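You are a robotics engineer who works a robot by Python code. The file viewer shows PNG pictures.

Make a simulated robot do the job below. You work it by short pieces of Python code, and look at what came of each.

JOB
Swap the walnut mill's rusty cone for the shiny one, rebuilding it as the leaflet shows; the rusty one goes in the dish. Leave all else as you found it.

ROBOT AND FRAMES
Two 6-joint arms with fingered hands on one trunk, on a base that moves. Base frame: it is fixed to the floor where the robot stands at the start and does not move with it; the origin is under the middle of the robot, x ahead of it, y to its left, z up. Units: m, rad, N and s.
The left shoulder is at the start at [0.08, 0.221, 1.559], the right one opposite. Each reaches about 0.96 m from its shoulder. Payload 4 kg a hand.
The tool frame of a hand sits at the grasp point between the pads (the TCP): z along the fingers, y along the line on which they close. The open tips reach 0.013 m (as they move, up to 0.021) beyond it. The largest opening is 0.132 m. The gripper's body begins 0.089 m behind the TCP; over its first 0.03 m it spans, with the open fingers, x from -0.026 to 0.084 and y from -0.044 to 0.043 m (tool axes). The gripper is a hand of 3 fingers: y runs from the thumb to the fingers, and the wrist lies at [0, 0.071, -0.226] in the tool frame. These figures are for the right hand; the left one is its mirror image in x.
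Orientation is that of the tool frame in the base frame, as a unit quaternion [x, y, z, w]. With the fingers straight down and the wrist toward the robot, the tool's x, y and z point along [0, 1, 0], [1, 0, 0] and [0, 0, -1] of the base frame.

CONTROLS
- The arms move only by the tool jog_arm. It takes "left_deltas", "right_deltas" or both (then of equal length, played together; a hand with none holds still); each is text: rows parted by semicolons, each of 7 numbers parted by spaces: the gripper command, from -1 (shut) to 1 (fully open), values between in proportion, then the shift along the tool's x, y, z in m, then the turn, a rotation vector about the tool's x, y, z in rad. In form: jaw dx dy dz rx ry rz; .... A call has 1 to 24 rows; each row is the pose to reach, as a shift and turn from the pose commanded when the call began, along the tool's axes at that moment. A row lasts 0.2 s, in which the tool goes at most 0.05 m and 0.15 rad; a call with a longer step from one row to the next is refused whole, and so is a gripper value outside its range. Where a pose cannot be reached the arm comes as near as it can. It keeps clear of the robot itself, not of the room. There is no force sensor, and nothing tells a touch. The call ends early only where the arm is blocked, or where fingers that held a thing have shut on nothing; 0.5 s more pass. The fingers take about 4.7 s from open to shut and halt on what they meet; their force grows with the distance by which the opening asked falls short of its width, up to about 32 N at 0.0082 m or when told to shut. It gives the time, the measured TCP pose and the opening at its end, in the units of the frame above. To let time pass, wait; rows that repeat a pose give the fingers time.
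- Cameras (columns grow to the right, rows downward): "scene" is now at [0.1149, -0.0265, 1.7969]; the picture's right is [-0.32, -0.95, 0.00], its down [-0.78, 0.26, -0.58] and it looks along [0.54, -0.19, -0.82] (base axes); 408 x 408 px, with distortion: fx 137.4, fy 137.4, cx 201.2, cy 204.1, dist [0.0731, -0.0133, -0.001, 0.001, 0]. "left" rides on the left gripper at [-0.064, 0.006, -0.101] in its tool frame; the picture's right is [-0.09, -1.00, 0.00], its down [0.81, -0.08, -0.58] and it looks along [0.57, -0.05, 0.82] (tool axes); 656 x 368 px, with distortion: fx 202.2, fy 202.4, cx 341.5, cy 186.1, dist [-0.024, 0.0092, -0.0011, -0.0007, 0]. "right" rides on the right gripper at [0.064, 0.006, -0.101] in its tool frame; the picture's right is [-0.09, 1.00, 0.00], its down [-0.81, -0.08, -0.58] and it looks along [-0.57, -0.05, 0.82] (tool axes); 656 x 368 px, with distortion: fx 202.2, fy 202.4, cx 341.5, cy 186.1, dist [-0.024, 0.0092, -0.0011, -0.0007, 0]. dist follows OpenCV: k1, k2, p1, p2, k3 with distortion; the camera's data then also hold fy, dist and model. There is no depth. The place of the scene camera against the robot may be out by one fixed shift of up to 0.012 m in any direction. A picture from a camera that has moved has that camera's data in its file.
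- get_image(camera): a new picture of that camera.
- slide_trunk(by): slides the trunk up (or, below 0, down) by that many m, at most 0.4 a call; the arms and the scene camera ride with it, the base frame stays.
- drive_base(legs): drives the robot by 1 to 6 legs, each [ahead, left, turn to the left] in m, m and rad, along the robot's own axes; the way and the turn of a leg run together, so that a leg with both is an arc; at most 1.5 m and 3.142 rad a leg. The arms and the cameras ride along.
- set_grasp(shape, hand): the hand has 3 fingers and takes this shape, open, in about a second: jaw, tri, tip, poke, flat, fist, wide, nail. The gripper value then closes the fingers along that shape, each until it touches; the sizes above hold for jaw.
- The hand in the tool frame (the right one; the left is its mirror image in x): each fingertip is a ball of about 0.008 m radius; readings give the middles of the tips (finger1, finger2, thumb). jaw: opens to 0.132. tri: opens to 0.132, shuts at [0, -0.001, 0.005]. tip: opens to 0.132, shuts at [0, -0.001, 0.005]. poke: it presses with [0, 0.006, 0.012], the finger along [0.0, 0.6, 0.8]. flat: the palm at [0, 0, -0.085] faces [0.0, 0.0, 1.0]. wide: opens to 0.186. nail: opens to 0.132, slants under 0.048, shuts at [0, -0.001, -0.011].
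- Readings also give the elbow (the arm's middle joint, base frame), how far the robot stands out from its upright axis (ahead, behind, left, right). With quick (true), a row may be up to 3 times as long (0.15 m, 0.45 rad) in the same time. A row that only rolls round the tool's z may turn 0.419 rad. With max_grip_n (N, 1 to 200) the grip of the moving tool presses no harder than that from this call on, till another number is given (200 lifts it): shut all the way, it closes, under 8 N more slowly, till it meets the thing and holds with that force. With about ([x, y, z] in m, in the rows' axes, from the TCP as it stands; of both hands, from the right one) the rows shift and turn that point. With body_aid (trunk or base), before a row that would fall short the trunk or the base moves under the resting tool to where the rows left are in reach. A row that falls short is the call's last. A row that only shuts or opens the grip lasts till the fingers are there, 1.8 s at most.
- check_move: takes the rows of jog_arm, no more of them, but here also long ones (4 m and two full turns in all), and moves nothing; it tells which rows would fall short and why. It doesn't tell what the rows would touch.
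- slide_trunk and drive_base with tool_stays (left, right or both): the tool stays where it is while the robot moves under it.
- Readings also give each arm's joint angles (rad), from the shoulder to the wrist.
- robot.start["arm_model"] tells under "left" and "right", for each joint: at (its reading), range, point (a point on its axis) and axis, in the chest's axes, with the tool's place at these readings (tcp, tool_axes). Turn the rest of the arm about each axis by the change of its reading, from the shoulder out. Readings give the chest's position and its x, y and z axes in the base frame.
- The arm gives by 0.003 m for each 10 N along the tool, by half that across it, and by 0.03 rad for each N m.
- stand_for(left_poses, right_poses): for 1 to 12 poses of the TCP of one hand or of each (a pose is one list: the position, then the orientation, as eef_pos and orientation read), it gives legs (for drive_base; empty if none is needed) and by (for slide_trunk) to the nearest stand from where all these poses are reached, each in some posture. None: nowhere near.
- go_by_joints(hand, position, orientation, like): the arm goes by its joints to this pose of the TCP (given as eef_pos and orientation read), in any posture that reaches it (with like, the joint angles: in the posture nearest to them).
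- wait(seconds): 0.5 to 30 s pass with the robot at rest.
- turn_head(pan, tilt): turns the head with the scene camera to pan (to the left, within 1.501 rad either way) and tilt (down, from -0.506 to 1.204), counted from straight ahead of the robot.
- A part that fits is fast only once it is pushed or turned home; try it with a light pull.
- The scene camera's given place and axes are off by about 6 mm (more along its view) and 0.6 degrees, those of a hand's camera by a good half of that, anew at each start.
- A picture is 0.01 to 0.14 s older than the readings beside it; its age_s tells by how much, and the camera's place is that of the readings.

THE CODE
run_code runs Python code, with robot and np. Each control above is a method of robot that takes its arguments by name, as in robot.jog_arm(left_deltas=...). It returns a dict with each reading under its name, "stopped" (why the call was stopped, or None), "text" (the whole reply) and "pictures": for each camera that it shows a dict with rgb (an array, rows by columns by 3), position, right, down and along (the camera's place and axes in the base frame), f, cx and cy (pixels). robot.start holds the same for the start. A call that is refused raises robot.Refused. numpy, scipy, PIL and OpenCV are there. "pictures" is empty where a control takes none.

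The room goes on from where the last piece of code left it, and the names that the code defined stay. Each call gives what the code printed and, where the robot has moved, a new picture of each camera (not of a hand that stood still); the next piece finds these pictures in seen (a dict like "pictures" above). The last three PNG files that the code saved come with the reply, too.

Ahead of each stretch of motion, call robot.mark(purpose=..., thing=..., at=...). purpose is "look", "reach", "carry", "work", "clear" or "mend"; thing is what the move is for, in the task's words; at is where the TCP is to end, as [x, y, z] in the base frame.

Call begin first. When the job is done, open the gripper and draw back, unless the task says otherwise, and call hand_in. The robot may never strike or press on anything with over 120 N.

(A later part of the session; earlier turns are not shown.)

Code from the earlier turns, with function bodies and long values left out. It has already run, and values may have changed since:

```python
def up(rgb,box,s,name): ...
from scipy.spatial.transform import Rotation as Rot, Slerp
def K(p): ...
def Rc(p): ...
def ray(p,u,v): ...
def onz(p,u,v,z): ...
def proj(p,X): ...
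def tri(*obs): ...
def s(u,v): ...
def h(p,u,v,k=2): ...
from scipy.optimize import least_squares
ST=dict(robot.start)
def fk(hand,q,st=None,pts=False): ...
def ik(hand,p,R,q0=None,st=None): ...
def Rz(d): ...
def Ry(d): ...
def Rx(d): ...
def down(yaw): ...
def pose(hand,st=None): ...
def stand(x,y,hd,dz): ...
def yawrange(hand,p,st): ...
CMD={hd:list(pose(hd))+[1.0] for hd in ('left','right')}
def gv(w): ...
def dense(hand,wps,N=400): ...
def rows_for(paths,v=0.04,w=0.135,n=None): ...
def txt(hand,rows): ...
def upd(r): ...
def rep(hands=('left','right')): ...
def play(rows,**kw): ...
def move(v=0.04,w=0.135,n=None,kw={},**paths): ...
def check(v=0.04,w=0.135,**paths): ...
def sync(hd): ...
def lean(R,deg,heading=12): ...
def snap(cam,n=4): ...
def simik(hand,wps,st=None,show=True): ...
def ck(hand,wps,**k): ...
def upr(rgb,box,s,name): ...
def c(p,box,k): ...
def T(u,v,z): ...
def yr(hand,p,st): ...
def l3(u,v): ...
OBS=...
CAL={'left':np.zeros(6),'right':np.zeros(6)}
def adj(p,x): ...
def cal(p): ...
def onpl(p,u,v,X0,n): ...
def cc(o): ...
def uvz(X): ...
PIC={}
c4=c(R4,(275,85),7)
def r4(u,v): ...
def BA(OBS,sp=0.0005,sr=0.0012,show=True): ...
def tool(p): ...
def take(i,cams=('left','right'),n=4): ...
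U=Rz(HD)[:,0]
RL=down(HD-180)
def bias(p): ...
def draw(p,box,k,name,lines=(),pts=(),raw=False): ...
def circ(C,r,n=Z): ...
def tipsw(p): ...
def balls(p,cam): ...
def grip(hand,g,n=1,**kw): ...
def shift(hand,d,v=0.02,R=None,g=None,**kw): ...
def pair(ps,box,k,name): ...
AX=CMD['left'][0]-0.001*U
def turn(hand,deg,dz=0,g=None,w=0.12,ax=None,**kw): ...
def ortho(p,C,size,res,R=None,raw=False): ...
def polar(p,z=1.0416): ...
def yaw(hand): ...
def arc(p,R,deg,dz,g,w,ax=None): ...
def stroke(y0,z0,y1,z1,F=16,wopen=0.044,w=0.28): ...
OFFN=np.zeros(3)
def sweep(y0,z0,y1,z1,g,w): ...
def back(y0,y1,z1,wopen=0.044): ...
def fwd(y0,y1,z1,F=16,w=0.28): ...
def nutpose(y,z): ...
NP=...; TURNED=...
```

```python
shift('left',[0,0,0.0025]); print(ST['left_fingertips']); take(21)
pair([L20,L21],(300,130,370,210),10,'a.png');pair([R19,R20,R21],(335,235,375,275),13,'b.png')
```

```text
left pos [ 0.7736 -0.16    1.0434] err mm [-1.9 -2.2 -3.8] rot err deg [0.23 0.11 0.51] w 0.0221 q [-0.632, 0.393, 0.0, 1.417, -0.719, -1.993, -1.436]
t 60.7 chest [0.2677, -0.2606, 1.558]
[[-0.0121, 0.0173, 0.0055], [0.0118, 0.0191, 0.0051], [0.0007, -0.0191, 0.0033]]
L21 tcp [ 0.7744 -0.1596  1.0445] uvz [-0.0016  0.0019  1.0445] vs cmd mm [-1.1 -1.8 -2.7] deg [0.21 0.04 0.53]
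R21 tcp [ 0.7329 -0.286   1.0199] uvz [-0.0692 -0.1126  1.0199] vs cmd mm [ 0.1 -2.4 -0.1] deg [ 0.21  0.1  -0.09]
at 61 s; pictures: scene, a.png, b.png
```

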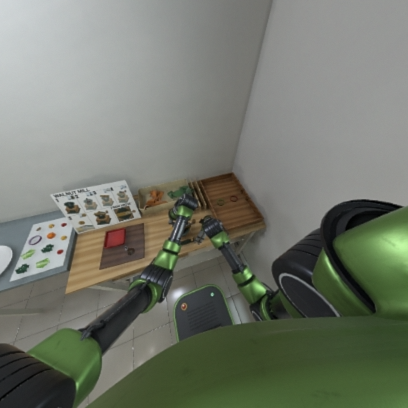

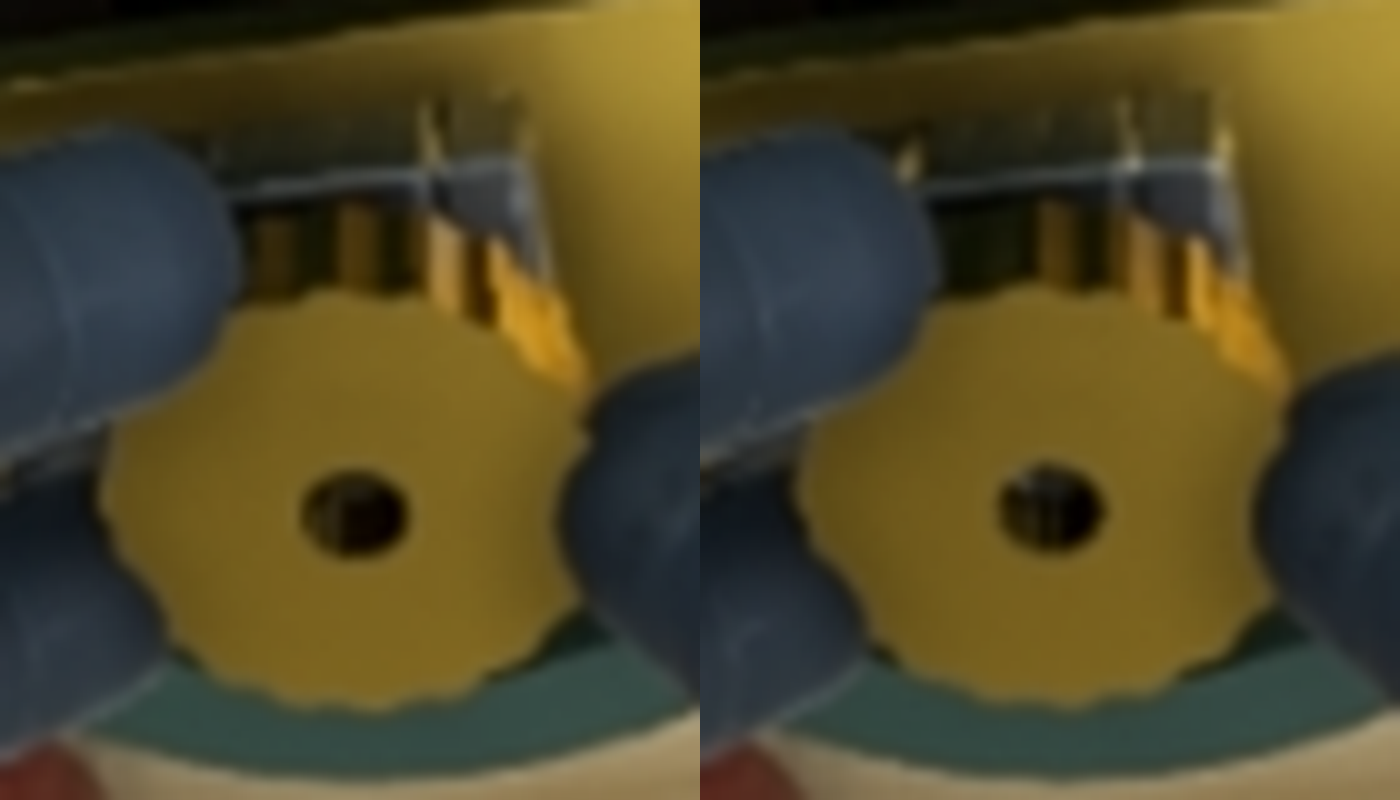

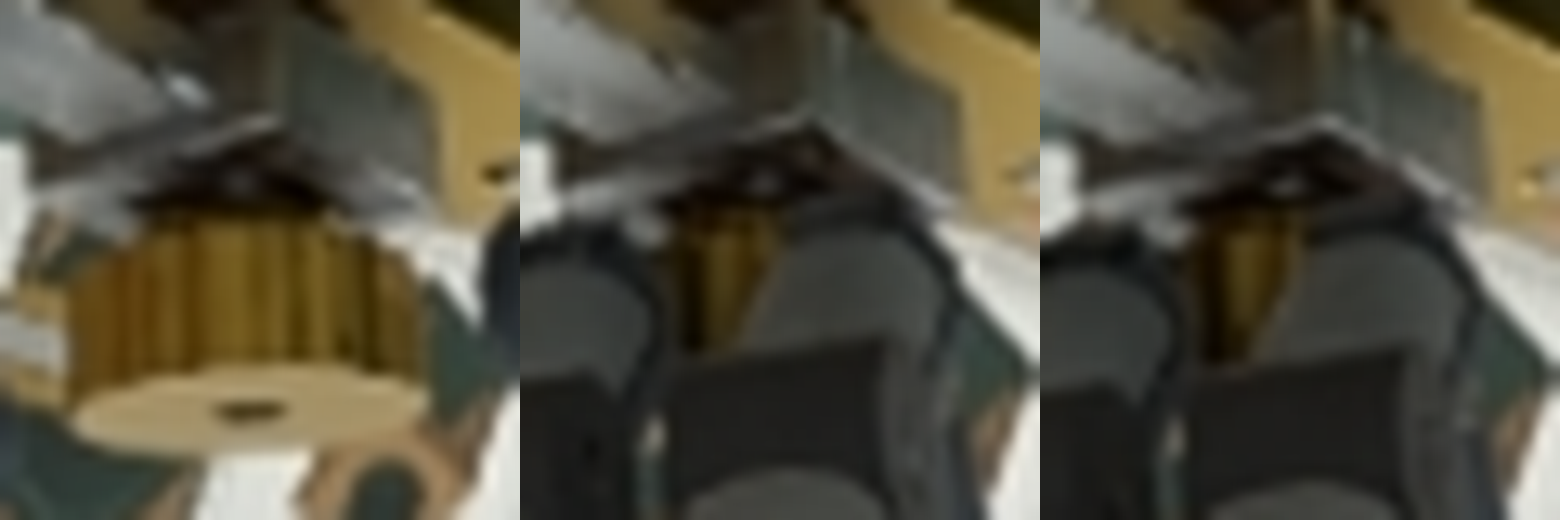

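```python
NP=22
def unscrew(n):
    global NP,TURNED
    for it in range(n):
        rise=TURNED/360*0.0009
        back(-92,-186,1.039+rise,wopen=0.04); take(NP)
        fwd(-186,-92,1.0432+rise,w=0.34); TURNED+=94; take(NP+1); NP+=2
        e=(bias(PIC['L%d'%(NP-1)])[2]+pose('left')[0][2]-CMD['left'][0][2])/2; print('TURNED',TURNED,'e',e)
        if e>-0.0004: break
    pair([PIC['L%d'%(NP-2)],PIC['L%d'%(NP-1)]],(300,130,370,210),10,'a.png');pair([R19,PIC['R%d'%(NP-2)],PIC['R%d'%(NP-1)]],(335,235,375,280),13,'b.png')
unscrew(2)
```

```text
left pos [ 0.7758 -0.1605  1.043 ] err mm [-0.6 -0.6  2.4] rot err deg [ 0.08 -0.09 -0.  ] w 0.0399 q [-0.531, 0.155, 0.0, 1.747, -0.138, -1.215, -2.943]
t 63.3 chest [0.2658, -0.2598, 1.5587]
L22 tcp [ 0.7763 -0.1618  1.0437] uvz [-0.0002 -0.0006  1.0437] vs cmd mm [-0.1 -1.9  3.2] deg [0.23 0.02 0.04]
R22 tcp [ 0.7341 -0.285   1.0205] uvz [-0.0678 -0.1119  1.0205] vs cmd mm [ 1.2 -1.4  0.5] deg [ 0.16  0.01 -0.14]
left pos [ 0.7742 -0.1597  1.0431] err mm [-1.3 -1.9 -1.7] rot err deg [ 0.34 -0.24  0.4 ] w 0.0214 q [-0.634, 0.391, 0.0, 1.419, -0.719, -1.991, -1.435]
t 66.4 chest [0.2662, -0.2606, 1.5578]
[[-0.0122, 0.0166, 0.0048], [0.0113, 0.0182, 0.0056], [0.0001, -0.0191, 0.0038]]
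L23 tcp [ 0.7744 -0.1601  1.0444] uvz [-0.0017  0.0014  1.0444] vs cmd mm [-1.1 -2.3 -0.4] deg [ 0.2  -0.08  0.42]
R23 tcp [ 0.7323 -0.2862  1.0205] uvz [-0.0698 -0.1127  1.0205] vs cmd mm [-0.6 -2.6  0.5] deg [ 0.22  0.1  -0.14]
TURNED 727 e -0.0010314208484084597
left pos [ 0.7753 -0.1606  1.0414] err mm [-1.1 -0.7  0.6] rot err deg [ 0.08 -0.09  0.25] w 0.041 q [-0.529, 0.154, 0.0, 1.747, -0.138, -1.215, -2.943]
t 69.0 chest [0.2648, -0.2605, 1.5592]
L24 tcp [ 0.7762 -0.1614  1.0424] uvz [-0.0002 -0.0002  1.0424] vs cmd mm [-0.2 -1.5  1.6] deg [ 0.11 -0.01  0.06]
R24 tcp [ 0.7329 -0.2854  1.0199] uvz [-0.0691 -0.1121  1.0199] vs cmd mm [ 0.  -1.8 -0.1] deg [ 0.08  0.08 -0.19]
left pos [ 0.7723 -0.1602  1.0432] err mm [-3.2 -2.4 -1.8] rot err deg [ 0.23 -0.12  0.05] w 0.0235 q [-0.634, 0.387, 0.0, 1.422, -0.719, -1.988, -1.442]
t 71.8 chest [0.2673, -0.2631, 1.5582]
[[-0.0121, 0.0154, 0.0052], [0.0115, 0.0186, 0.0051], [-0.001, -0.0199, 0.0036]]
L25 tcp [ 0.7742 -0.1608  1.0442] uvz [-0.002   0.0007  1.0442] vs cmd mm [-1.3 -3.1 -0.8] deg [ 0.22 -0.19  0.1 ]
R25 tcp [ 0.7334 -0.2858  1.019 ] uvz [-0.0687 -0.1126  1.019 ] vs cmd mm [ 0.5 -2.3 -1. ] deg [ 0.19  0.04 -0.13]
TURNED 821 e -0.0013023465037957926
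at 72 s; pictures: scene, a.png, b.png
```

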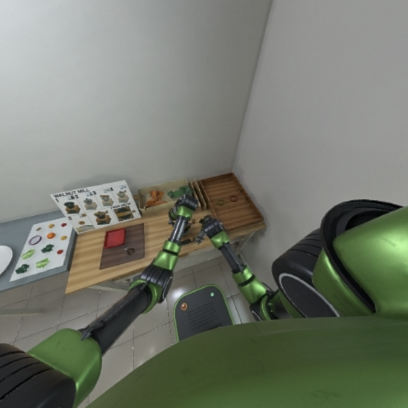

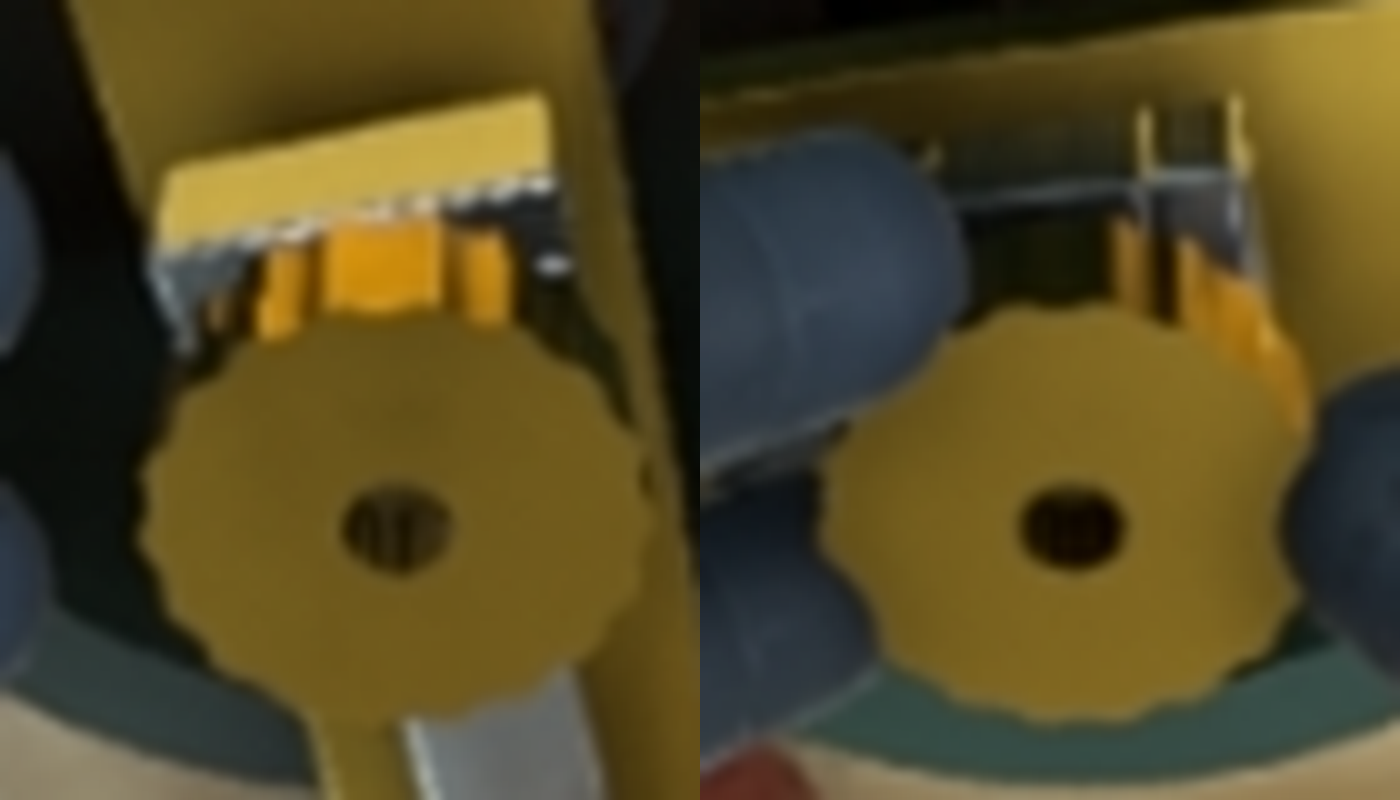

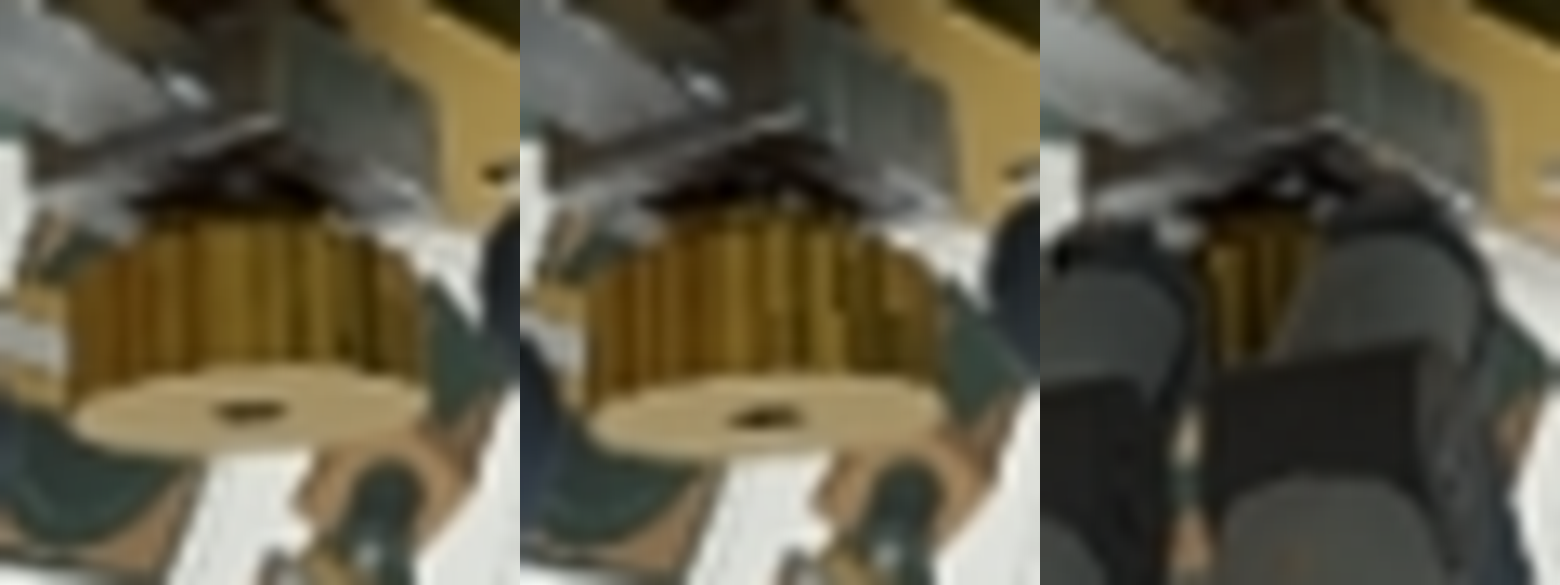

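```python
unscrew(3)
```

```text
left pos [ 0.7766 -0.1596  1.0431] err mm [0.2 0.3 2. ] rot err deg [ 0.16 -0.01 -0.  ] w 0.0416 q [-0.529, 0.155, 0.0, 1.747, -0.14, -1.215, -2.943]
t 74.5 chest [0.2665, -0.2591, 1.5583]
L26 tcp [ 0.777  -0.1615  1.043 ] uvz [ 0.0006 -0.0005  1.043 ] vs cmd mm [ 0.6 -1.6  1.9] deg [ 0.22 -0.    0.18]
R26 tcp [ 0.7336 -0.2854  1.0205] uvz [-0.0684 -0.1122  1.0205] vs cmd mm [ 0.7 -1.8  0.5] deg [ 0.15  0.07 -0.15]
left pos [ 0.7744 -0.1603  1.0435] err mm [-1.1 -2.5 -1.8] rot err deg [ 0.11 -0.    0.28] w 0.0219 q [-0.632, 0.391, 0.0, 1.421, -0.717, -1.991, -1.438]
t 77.5 chest [0.267, -0.2623, 1.5586]
[[-0.0117, 0.0165, 0.0051], [0.0122, 0.0191, 0.0049], [-0.0004, -0.0184, 0.003]]
L27 tcp [ 0.7736 -0.1592  1.0452] uvz [-0.0023  0.0024  1.0452] vs cmd mm [-1.9 -1.5 -0.1] deg [ 0.01 -0.06  0.36]
R27 tcp [ 0.7325 -0.2856  1.0201] uvz [-0.0695 -0.1122  1.0201] vs cmd mm [-0.4 -2.   0.1] deg [ 0.08  0.11 -0.14]
TURNED 915 e -0.0009179372721759282
left pos [ 0.7754 -0.1613  1.0427] err mm [-1.  -1.4  1.4] rot err deg [-0.09 -0.24 -0.08] w 0.0395 q [-0.529, 0.154, 0.0, 1.749, -0.136, -1.211, -2.946]
t 80.1 chest [0.2659, -0.26, 1.5589]
L28 tcp [ 0.775  -0.1611  1.0423] uvz [-0.0013  0.0002  1.0423] vs cmd mm [-1.4 -1.3  1. ] deg [ 0.13 -0.16 -0.16]
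R28 tcp [ 0.7325 -0.2852  1.0185] uvz [-0.0694 -0.1118  1.0185] vs cmd mm [-0.3 -1.7 -1.5] deg [ 0.04  0.09 -0.15]
left pos [ 0.7748 -0.1604  1.043 ] err mm [-0.7 -2.6 -2.5] rot err deg [ 0.23 -0.12  0.28] w 0.0219 q [-0.634, 0.389, 0.0, 1.422, -0.719, -1.991, -1.436]
t 82.9 chest [0.2672, -0.2612, 1.5588]
[[-0.0113, 0.0164, 0.0058], [0.0114, 0.0188, 0.0048], [0.0, -0.0194, 0.0036]]
L29 tcp [ 0.7741 -0.161   1.0435] uvz [-0.0022  0.0006  1.0435] vs cmd mm [-1.4 -3.2 -2. ] deg [ 0.13 -0.06  0.36]
R29 tcp [ 0.7335 -0.2857  1.0199] uvz [-0.0686 -0.1125  1.0199] vs cmd mm [ 0.6 -2.2 -0.1] deg [ 0.24  0.07 -0.08]
TURNED 1009 e -0.002248383798242437
left pos [ 0.7764 -0.1602  1.0425] err mm [ 0.  -0.3  1. ] rot err deg [ 0.23 -0.26 -0.16] w 0.0393 q [-0.529, 0.155, 0.0, 1.747, -0.136, -1.211, -2.946]
t 85.5 chest [0.2661, -0.2597, 1.5592]
L30 tcp [ 0.7755 -0.161   1.0436] uvz [-0.0007  0.0002  1.0436] vs cmd mm [-0.8 -1.1  2.1] deg [ 0.09 -0.06 -0.13]
R30 tcp [ 0.7329 -0.2845  1.0201] uvz [-0.0689 -0.1113  1.0201] vs cmd mm [ 0.1 -1.   0.1] deg [ 0.11  0.02 -0.16]
left pos [ 0.7738 -0.1578  1.0474] err mm [-1.7 -0.   1.7] rot err deg [ 0.45 -0.24  0.4 ] w 0.0221 q [-0.632, 0.394, 0.0, 1.421, -0.726, -1.998, -1.442]
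t 88.4 chest [0.267, -0.2615, 1.5594]
[[-0.0111, 0.0173, 0.0052], [0.012, 0.0192, 0.0057], [0.0002, -0.0191, 0.0027]]
L31 tcp [ 0.7742 -0.1592  1.0474] uvz [-0.0016  0.0023  1.0474] vs cmd mm [-1.3 -1.5  1.6] deg [ 0.39 -0.12  0.48]
R31 tcp [ 0.7328 -0.2847  1.0203] uvz [-0.069  -0.1113  1.0203] vs cmd mm [-0.1 -1.1  0.3] deg [ 0.2   0.08 -0.06]
TURNED 1103 e 0.0016566976927644417
at 88 s; pictures: scene, left, a.png, b.png
```

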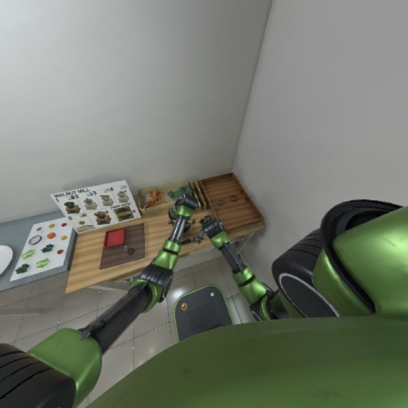

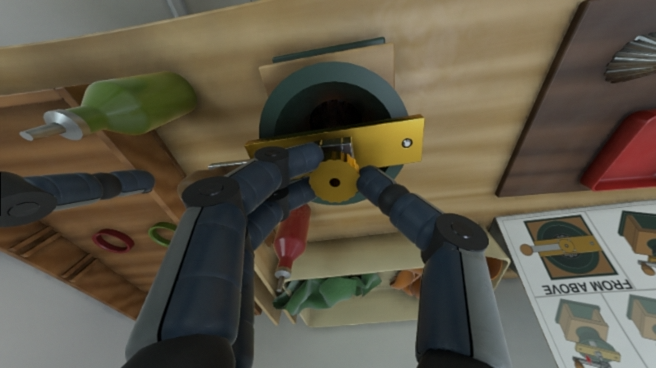

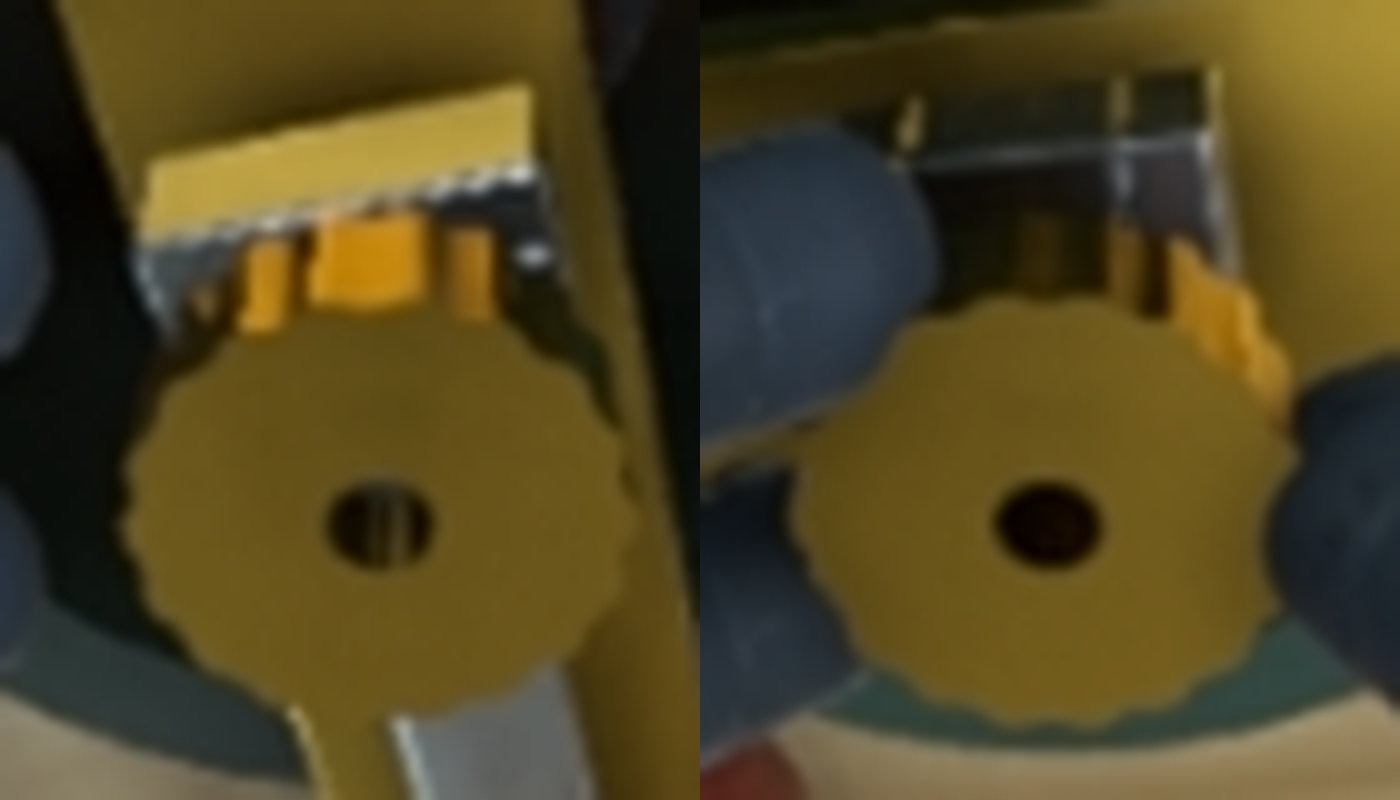

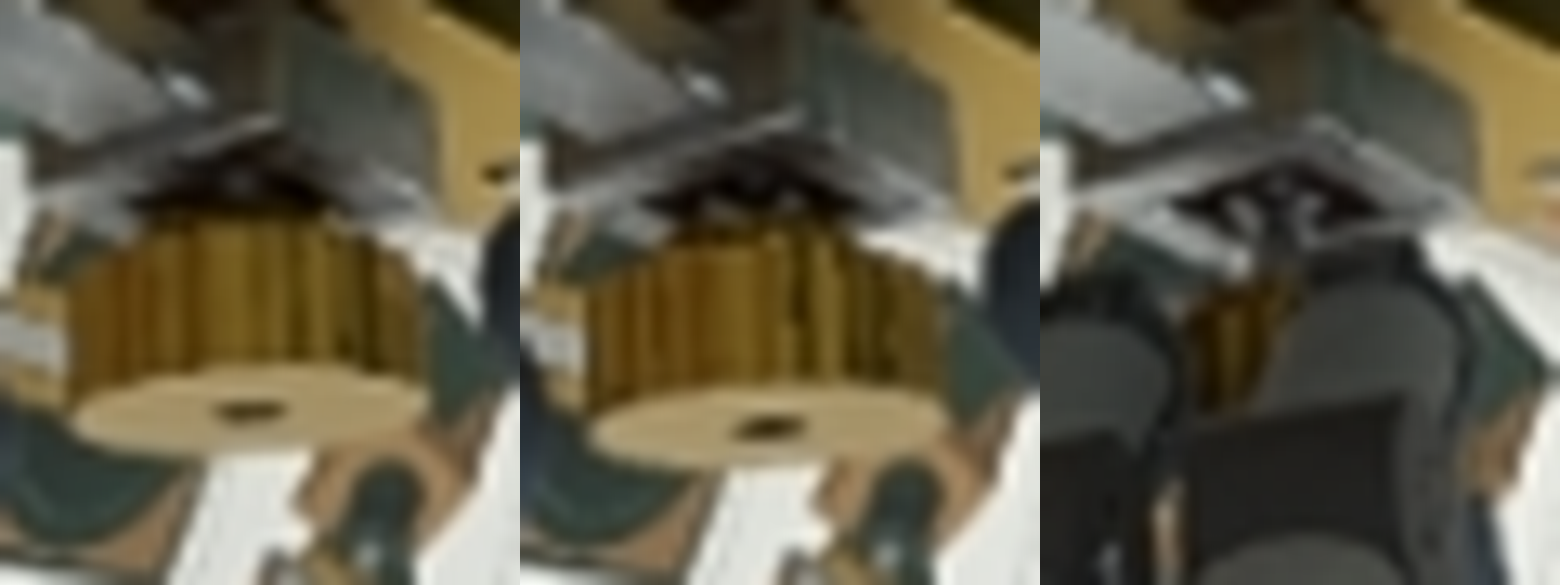

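```python
print('base corner',uvz(onpl(*cc(c4(580,72)),T(-0.064,0,0),U)),uvz(onpl(*cc(c4(583,105)),T(-0.064,0,0),U)))
NUT_FREE=list(CMD['left'])
PARKN=T(0.08,0.18,0.8815)
robot.mark(purpose='carry',thing='brass nut of the walnut mill',at=PARKN.tolist())
shift('left',[0,0,0.018],v=0.009); take(32)
RN=down(-110)
PL=[(T(0.01,0.04,1.075),down(-97)),(T(0.06,0.15,1.03),down(-106)),(PARKN+[0,0,0.025],RN)]
a=ck('left',PL);print(a)
if 'every' in a[1]:
    move(left=PL); take(33)
    pair([L32,L33],(290,110,380,215),8,'a.png');pair([R32],(315,225,395,305),12,'b.png')
```

```text
base corner [-0.064  -0.0645  0.8656] [-0.064  -0.0651  0.8765]
left pos [ 0.7747 -0.1598  1.057 ] err mm [-0.8 -2.  -6.7] rot err deg [0.23 0.11 0.05] w 0.0228 q [-0.63, 0.398, 0.0, 1.445, -0.731, -2.016, -1.47]
t 89.4 chest [0.2658, -0.2598, 1.5594]
L32 tcp [ 0.775  -0.1591  1.0579] uvz [-0.0008  0.0022  1.0579] vs cmd mm [-0.5 -1.4 -5.9] deg [0.36 0.15 0.07]
R32 tcp [ 0.7326 -0.2851  1.0195] uvz [-0.0693 -0.1117  1.0195] vs cmd mm [-0.3 -1.5 -0.5] deg [ 0.15  0.08 -0.1 ]
(8, 'every row is in reach')
left pos [0.8143 0.0289 0.9018] err mm [-1.5 -3.  -4.7] rot err deg [-0.04 -0.23 -0.17] w 0.0228 q [-0.251, 0.349, 0.0, 1.065, -0.702, -1.234, -1.719]
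t 92.3 chest [0.2664, -0.2589, 1.5584]
L33 tcp [0.8148 0.0281 0.9023] uvz [0.0782 0.1766 0.9023] vs cmd mm [-1.  -3.7 -4.2] deg [-0.03 -0.29 -0.33]
R33 tcp [ 0.7324 -0.2846  1.0196] uvz [-0.0694 -0.1112  1.0196] vs cmd mm [-0.5 -1.  -0.4] deg [ 0.12  0.07 -0.11]
at 92 s; pictures: scene, left, a.png, b.png
```

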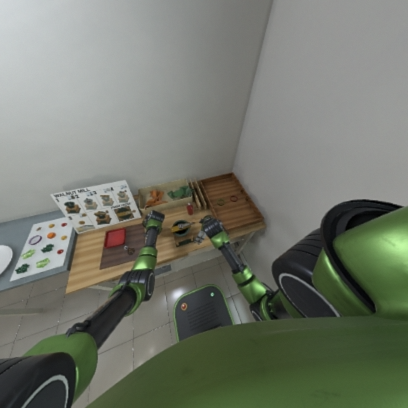

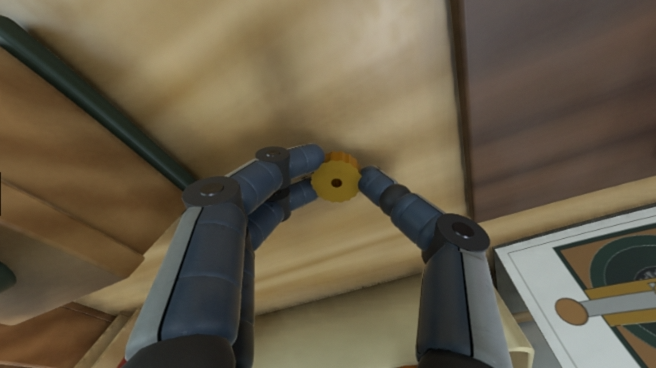

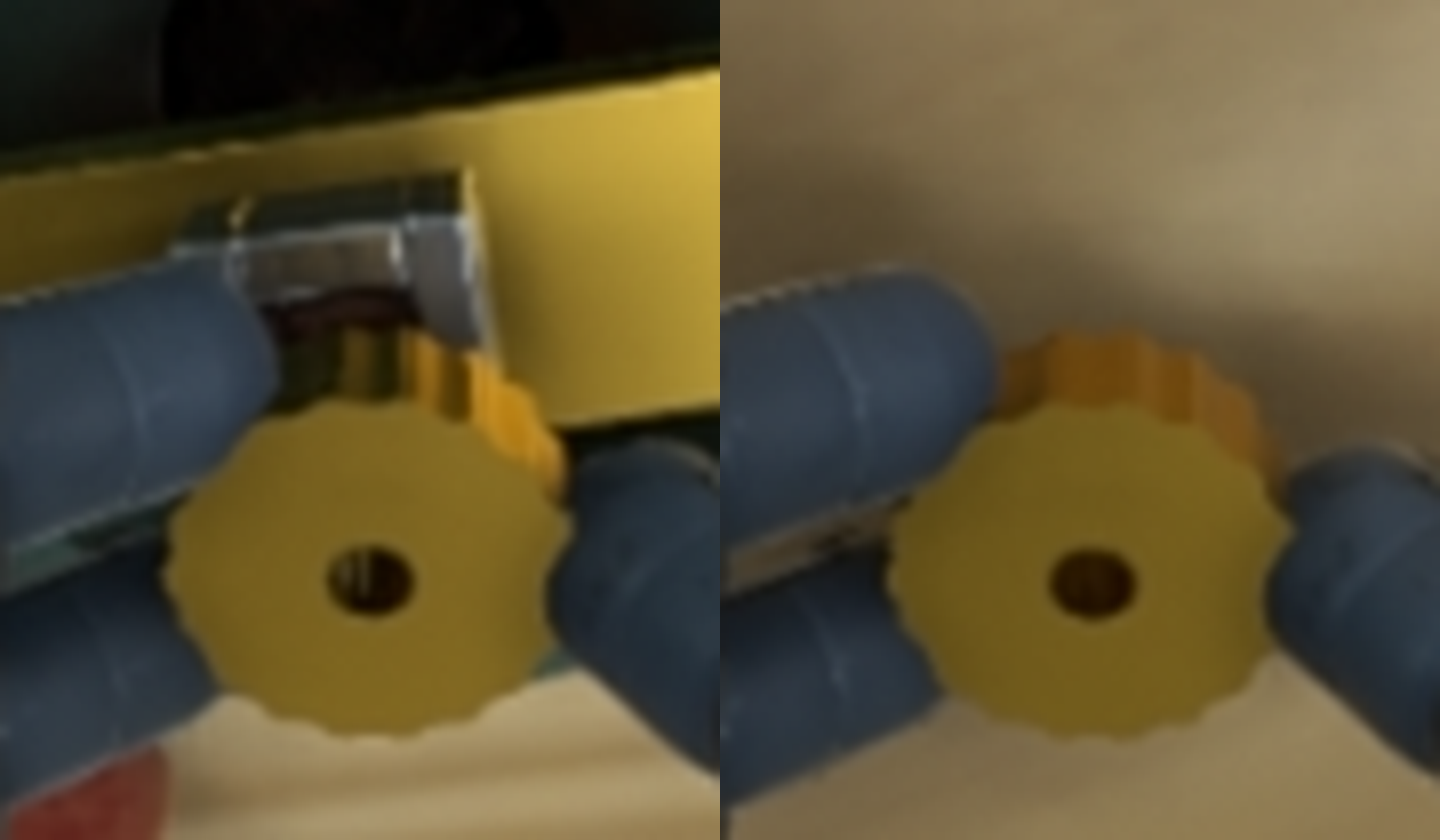

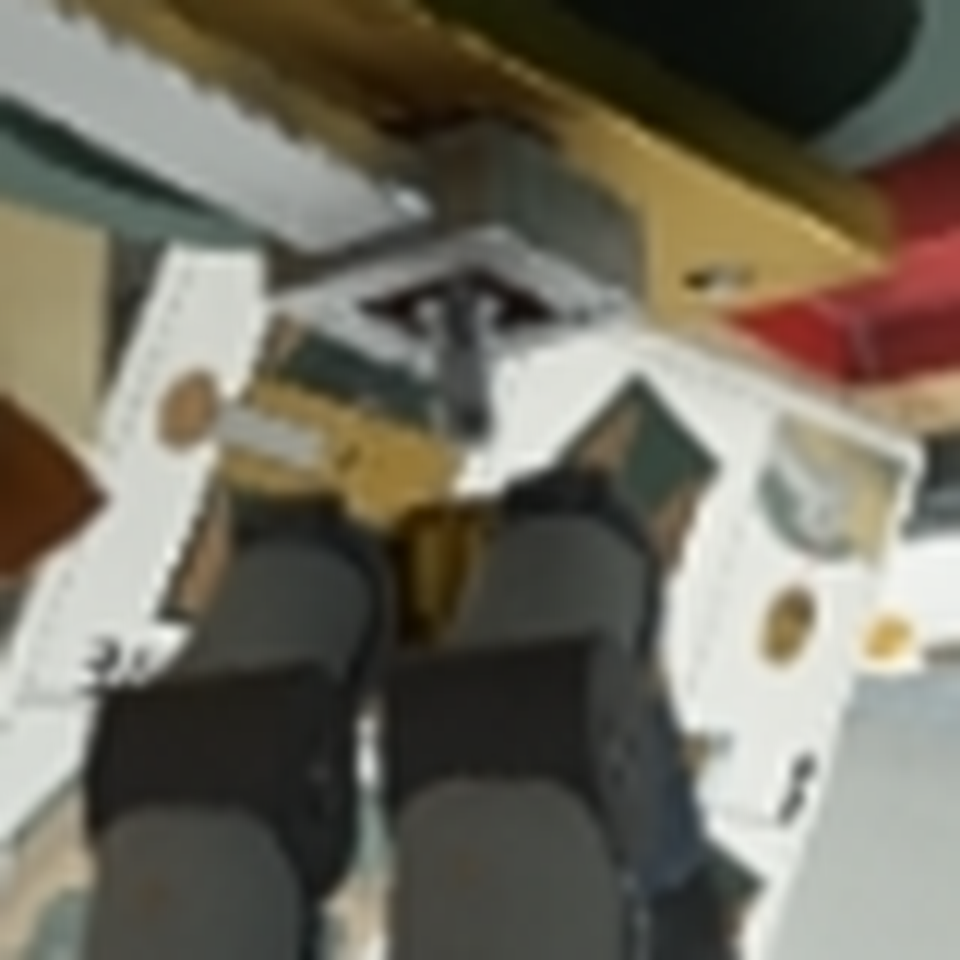

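```python
def resync(hand,p): CMD[hand][0]=(p['tcp'][0]+p['read'][0])/2
resync('left',L33)
shift('left',[0,0,0.8797-CMD['left'][0][2]],v=0.008)
take(34,('left',))
robot.mark(purpose='clear',thing='brass nut of the walnut mill',at=(CMD['left'][0]+[0,0,0.05]).tolist())
grip('left',gv(0.048))
NUT_PARK=list(CMD['left']);take(35,('left',))
PL=[(CMD['left'][0]+[0,0,0.05],down(-113)),(T(0.04,0.13,1.04),down(-140)),(T(0.003,0.03,1.072),down(-163)),(T(0,0,1.06),RL)]
a=ck('left',PL);print(a)
robot.mark(purpose='reach',thing='crank of the walnut mill',at=T(0,0,1.027).tolist())
if 'every' in a[1]:
    move(left=PL); take(36)
    pair([L34,L35],(290,110,380,215),8,'a.png');pair([R36],(275,195,405,305),10,'b.png');pair([L36],(280,40,390,260),6,'c.png')
```

```text
left pos [0.814  0.0301 0.8794] err mm [-0.6  1.6 -0.3] rot err deg [-0.04 -0.23 -0.17] w 0.0229 q [-0.25, 0.379, 0.0, 0.949, -0.723, -1.169, -1.662]
t 93.3 chest [0.2665, -0.259, 1.5584]
L34 tcp [0.8152 0.0297 0.8802] uvz [0.0789 0.178  0.8802] vs cmd mm [0.6 1.2 0.5] deg [-0.05 -0.2  -0.21]
left pos [0.8165 0.0302 0.8791] err mm [ 1.9  1.7 -0.6] rot err deg [ 0.07 -0.25 -0.17] w 0.0481 q [-0.248, 0.38, 0.0, 0.944, -0.724, -1.166, -1.66]
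t 94.5 chest [0.2663, -0.259, 1.5584]
tips [[-0.011, 0.0308, 0.0046], [0.0117, 0.0322, 0.0046], [0.0007, -0.0326, 0.0041]]
L35 tcp [0.8154 0.0301 0.8781] uvz [0.0793 0.1784 0.8781] vs cmd mm [ 0.9  1.6 -1.6] deg [-0.07 -0.21 -0.19]
(9, 'every row is in reach')
left pos [ 0.7784 -0.1604  1.0594] err mm [ 2.1  0.7 -0.6] rot err deg [-0.05 -0.25 -0.15] w 0.0479 q [-0.572, 0.188, 0.0, 1.751, -0.36, -1.33, -2.608]
t 96.9 chest [0.2659, -0.2592, 1.5584]
L36 tcp [ 0.7788 -0.1597  1.0604] uvz [0.0027 0.0009 1.0604] vs cmd mm [2.5 1.4 0.4] deg [-0.06 -0.21 -0.18]
R36 tcp [ 0.7324 -0.2847  1.0196] uvz [-0.0694 -0.1113  1.0196] vs cmd mm [-0.5 -1.1 -0.4] deg [ 0.12  0.06 -0.11]
at 97 s; pictures: scene, left, a.png, b.png, c.png
```

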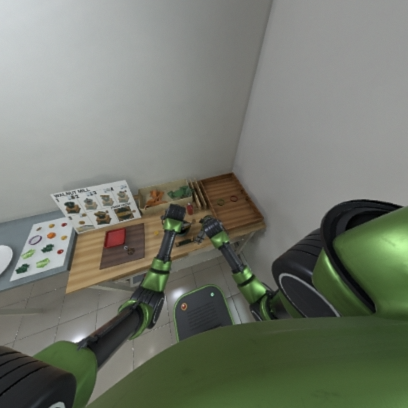

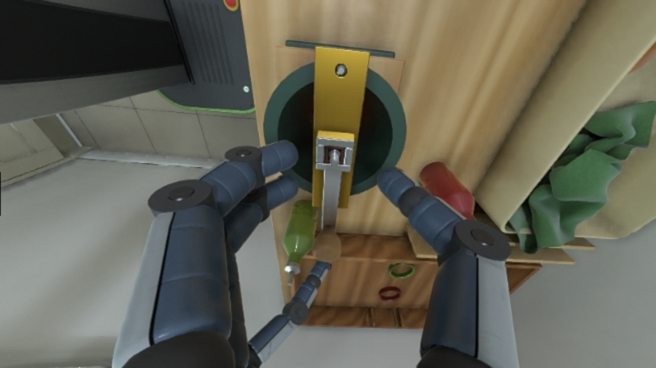

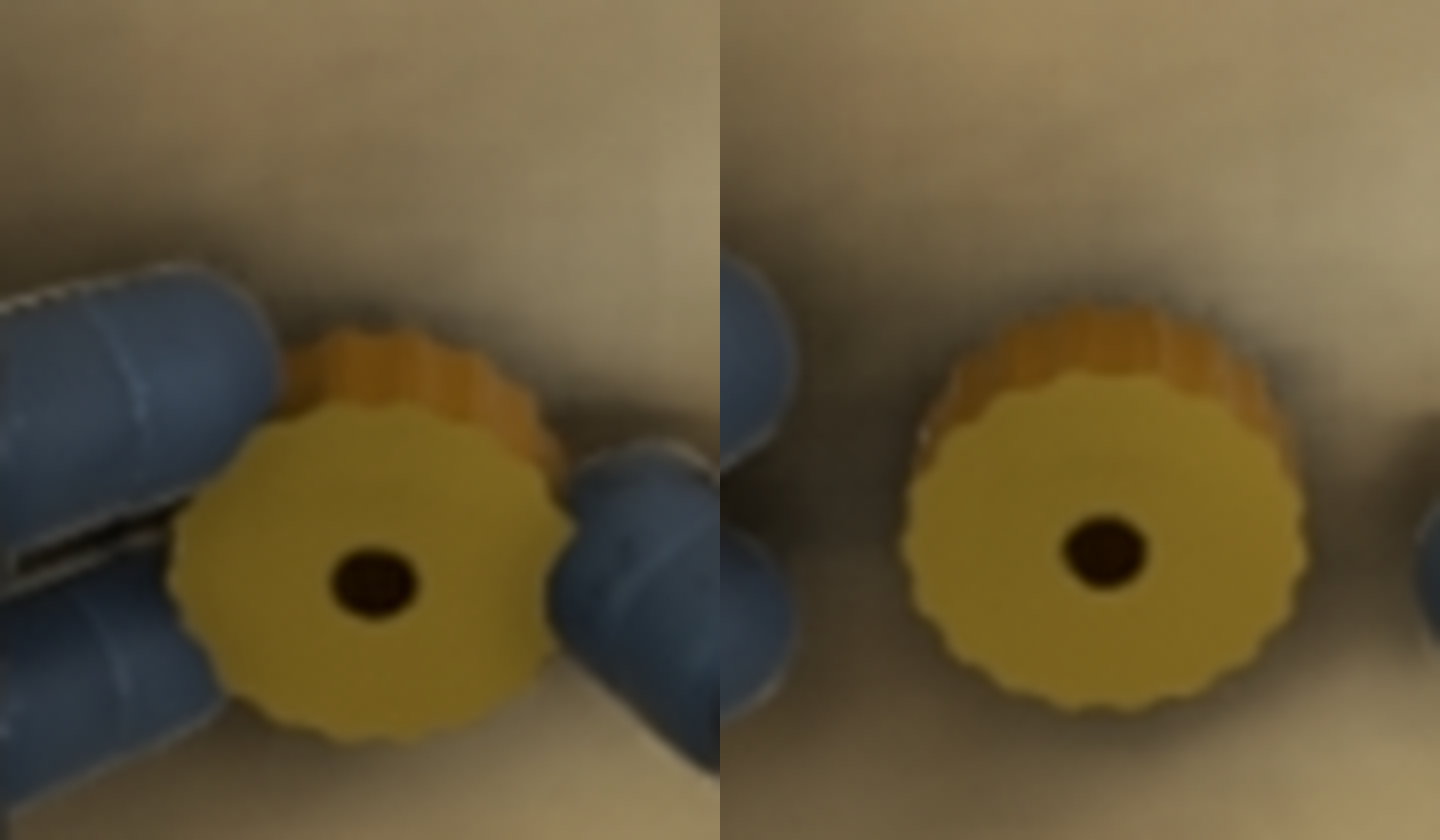

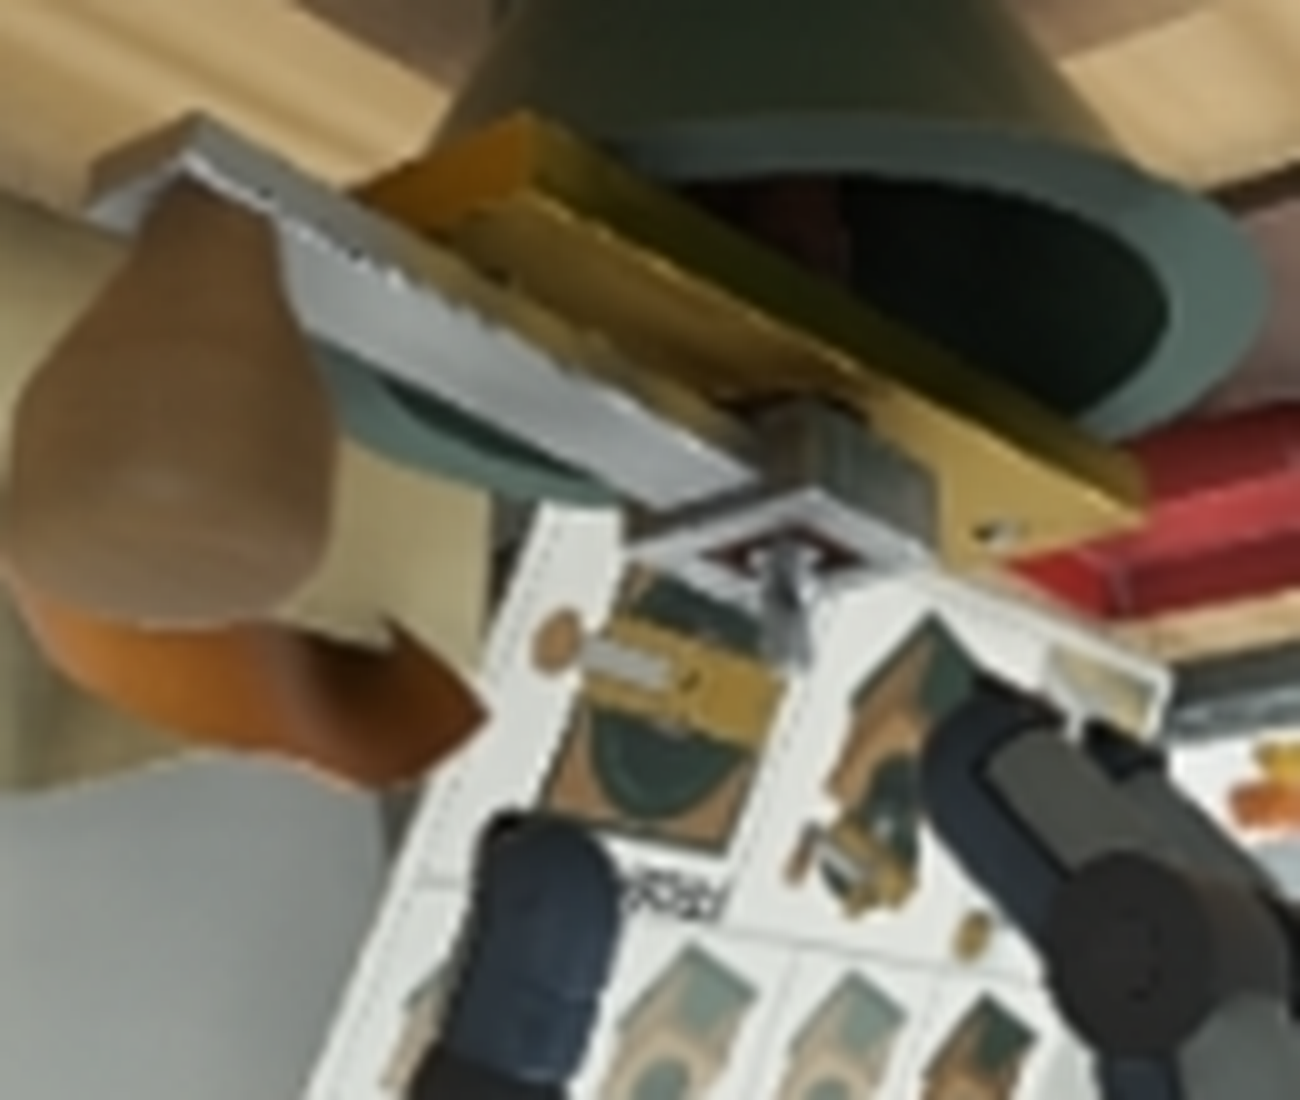

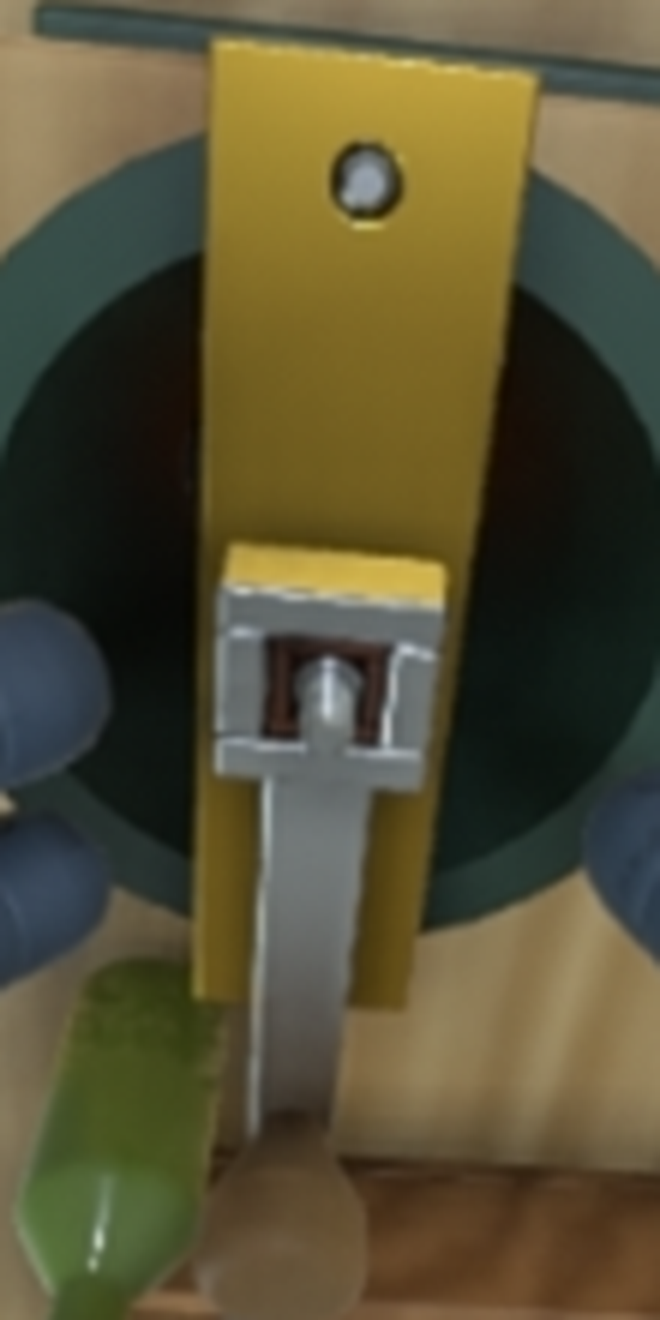

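```python
Rs=[PIC[k] for k in PIC if k[0]=='R']
RM_pos=np.mean([p['position'] for p in Rs],0); RM_R=Rot.from_matrix([Rc(p) for p in Rs]).mean().as_matrix()
print(np.std([p['position'] for p in Rs],0),RM_pos-R4['position'])
def setmean(p): p['position']=RM_pos.copy(); p['right'],p['down'],p['along']=RM_R.T
for p in Rs: setmean(p)
def reg(p,obs,sp=0.0008,sr=0.0012,show=True):
    f=lambda d:np.r_[np.concatenate([proj(adj(p,CAL[p['cam']]+d),X)[0]-o[1:] for X,o in obs])/0.3,d/([sp]*3+[sr]*3)]
    r=least_squares(f,np.zeros(6),x_scale=0.001); p['dx']=r.x
    if show: print(p['name'],'reg',(r.x*1000).round(1),(r.fun[:-6]*.3).round(1))
a=c(L36,(280,40),6);b=c(R36,(275,195),10);a5=c(L5,(240,110),6)
for k,v in {'nut':[a5(577,433)],'pinL':[a(366,183),b(998,533)],'brNL':[a(212,41),b(1146,520)],'brFL':[a(540,75)],'brNR':[a(193,999),b(521,196),a5(429,664)],'brFR':[a(407,1009),a5(658,676)]}.items(): OBS[k]+=v
OBS['hubNL']=[a(220,586),b(940,563)];OBS['hubNR']=[a(215,777),b(815,485)];OBS['hubFR']=[a(421,790),b(620,553)];OBS['tip']=[a(324,738),b(786,662)]
PT=BA(OBS,sp=0.0007,show=False); print(CAL)
for k in ('nut','tip','pinL','brNL','brFL','brNR','brFR','hubNL','hubNR','hubFR','armNR','boardL','boardR','cone'): print(k,uvz(PT[k]))
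print('hub bottom',uvz(onpl(*cc(b(812,398)),PT['hubNR'],U)),uvz(onpl(*cc(b(936,478)),PT['hubNL'],U)))
print('arm end',uvz(onpl(*cc(b(197,112)),T(-0.007,0,0),U)),uvz(onpl(*cc(b(188,158)),T(-0.007,0,0),U)),'arm at hub',uvz(onpl(*cc(b(760,475)),T(-0.007,0,0),U)))
print('bridge bottom',uvz(onpl(*cc(b(524,112)),PT['brNR'],U)))
print(L36['dx'],R36['dx'])
```

```text
[0.0007 0.0006 0.0006] [-0.0006  0.     -0.0005]
{'left': array([ 0.0013, -0.0021,  0.0007, -0.0005,  0.0069,  0.0005]), 'right': array([ 0.0002,  0.0019, -0.0035,  0.0027, -0.0002, -0.0027])}
nut [ 0.0001 -0.0001  1.0418]
tip [-0.0001 -0.0002  1.0376]
pinL [0.0001 0.0525 1.0109]
brNL [-0.0166  0.0635  1.0107]
brFL [0.0168 0.0638 1.0108]
brNR [-0.0169 -0.0636  1.011 ]
brFR [ 0.0172 -0.0639  1.01  ]
hubNL [-0.0132  0.0124  1.0268]
hubNR [-0.0136 -0.014   1.0247]
hubFR [ 0.0129 -0.013   1.0258]
armNR [-0.0056 -0.0948  1.0179]
boardL [-0.0588  0.0591  0.9405]
boardR [-0.0587 -0.0594  0.9406]
cone [0.0023 0.3485 0.9577]
hub bottom [-0.0136 -0.0124  1.0146] [-0.0132  0.0137  1.0166]
arm end [-0.007  -0.0944  1.0118] [-0.007  -0.0948  1.0163] arm at hub [-0.007  -0.0137  1.0219]
bridge bottom [-0.0169 -0.0641  1.0025]
[-0.0001 -0.      0.0007  0.      0.0001 -0.0001] [ 0.0005  0.0003  0.0001 -0.0003  0.0001  0.0002]
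at 97 s; pictures: none, as the robot has not moved
```

```python
def rot(ax,d): return Rot.from_rotvec(np.array(ax)*np.radians(d)).as_matrix()
def tcpreg(p):
    q=adj(p,p.get('dx',np.zeros(6))); return tool(q)
BL=tcpreg(L36)[0]-CMD['left'][0]; print(BL); CMD['left'][0]=CMD['left'][0]+BL; NUT_PARK[0]=NUT_PARK[0]+BL
G=T(-0.0002,-0.0008,1.0257)
move(left=[(G,rot(U,3.5)@RL,gv(0.042))],v=0.014)
take(37)
robot.mark(purpose='work',thing='crank of the walnut mill',at=(G+[0,0,0.03]).tolist())
grip('left',-1,max_grip_n=18); take(38)
move(left=[(T(-0.0002,0,1.027),RL),(T(-0.0002,0,1.032),RL)],v=0.003,w=0.04); print(ST['left_fingertips']); take(39)
pair([L37,L38,L39],(295,120,380,280),6,'a.png');pair([R38,R39],(275,195,405,295),6,'b.png')
```

```text
[ 0.0025  0.001  -0.0002]
left pos [ 0.7772 -0.1602  1.0252] err mm [ 0.9  1.7 -0.5] rot err deg [-0.14 -0.14 -0.22] w 0.0412 q [-0.602, 0.187, 0.0, 1.653, -0.428, -1.276, -2.567]
t 98.1 chest [0.2665, -0.2596, 1.5583]
L37 tcp [ 0.7762 -0.1617  1.0257] uvz [-0.0002 -0.0006  1.0257] vs cmd mm [-0.   0.2 -0. ] deg [-0.06 -0.13 -0.05]
R37 tcp [ 0.7323 -0.285   1.0196] uvz [-0.0696 -0.1115  1.0196] vs cmd mm [-0.6 -1.4 -0.4] deg [ 0.14  0.07 -0.11]
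left pos [ 0.7773 -0.1602  1.0247] err mm [ 1.   1.7 -1. ] rot err deg [-0.07 -0.06 -0.22] w 0.0229 q [-0.602, 0.187, 0.0, 1.651, -0.428, -1.274, -2.567]
t 99.6 chest [0.2667, -0.2596, 1.5583]
tips [[-0.0124, 0.0196, 0.0053], [0.0116, 0.0192, 0.0052], [0.0004, -0.0178, 0.0033]]
L38 tcp [ 0.7767 -0.1618  1.0258] uvz [ 0.0002 -0.0007  1.0258] vs cmd mm [0.4 0.2 0.1] deg [-0.1  -0.06 -0.  ]
R38 tcp [ 0.7325 -0.285   1.0197] uvz [-0.0694 -0.1116  1.0197] vs cmd mm [-0.4 -1.4 -0.3] deg [ 0.14  0.07 -0.11]
left pos [ 0.7748 -0.1601  1.0285] err mm [-1.3  1.  -3.5] rot err deg [ 0.23  0.11 -0.06] w 0.0222 q [-0.574, 0.168, 0.0, 1.689, -0.37, -1.262, -2.576]
t 100.7 chest [0.2668, -0.2602, 1.5574]
[[-0.0112, 0.0188, 0.005], [0.0116, 0.0192, 0.0052], [-0.0003, -0.019, 0.003]]
L39 tcp [ 0.7751 -0.1607  1.029 ] uvz [-0.0011  0.0006  1.029 ] vs cmd mm [-1.   0.4 -3. ] deg [ 0.12  0.17 -0.08]
R39 tcp [ 0.7327 -0.2854  1.0195] uvz [-0.0693 -0.1121  1.0195] vs cmd mm [-0.2 -1.9 -0.5] deg [ 0.16  0.08 -0.11]
at 101 s; pictures: scene, left, a.png, b.png
```

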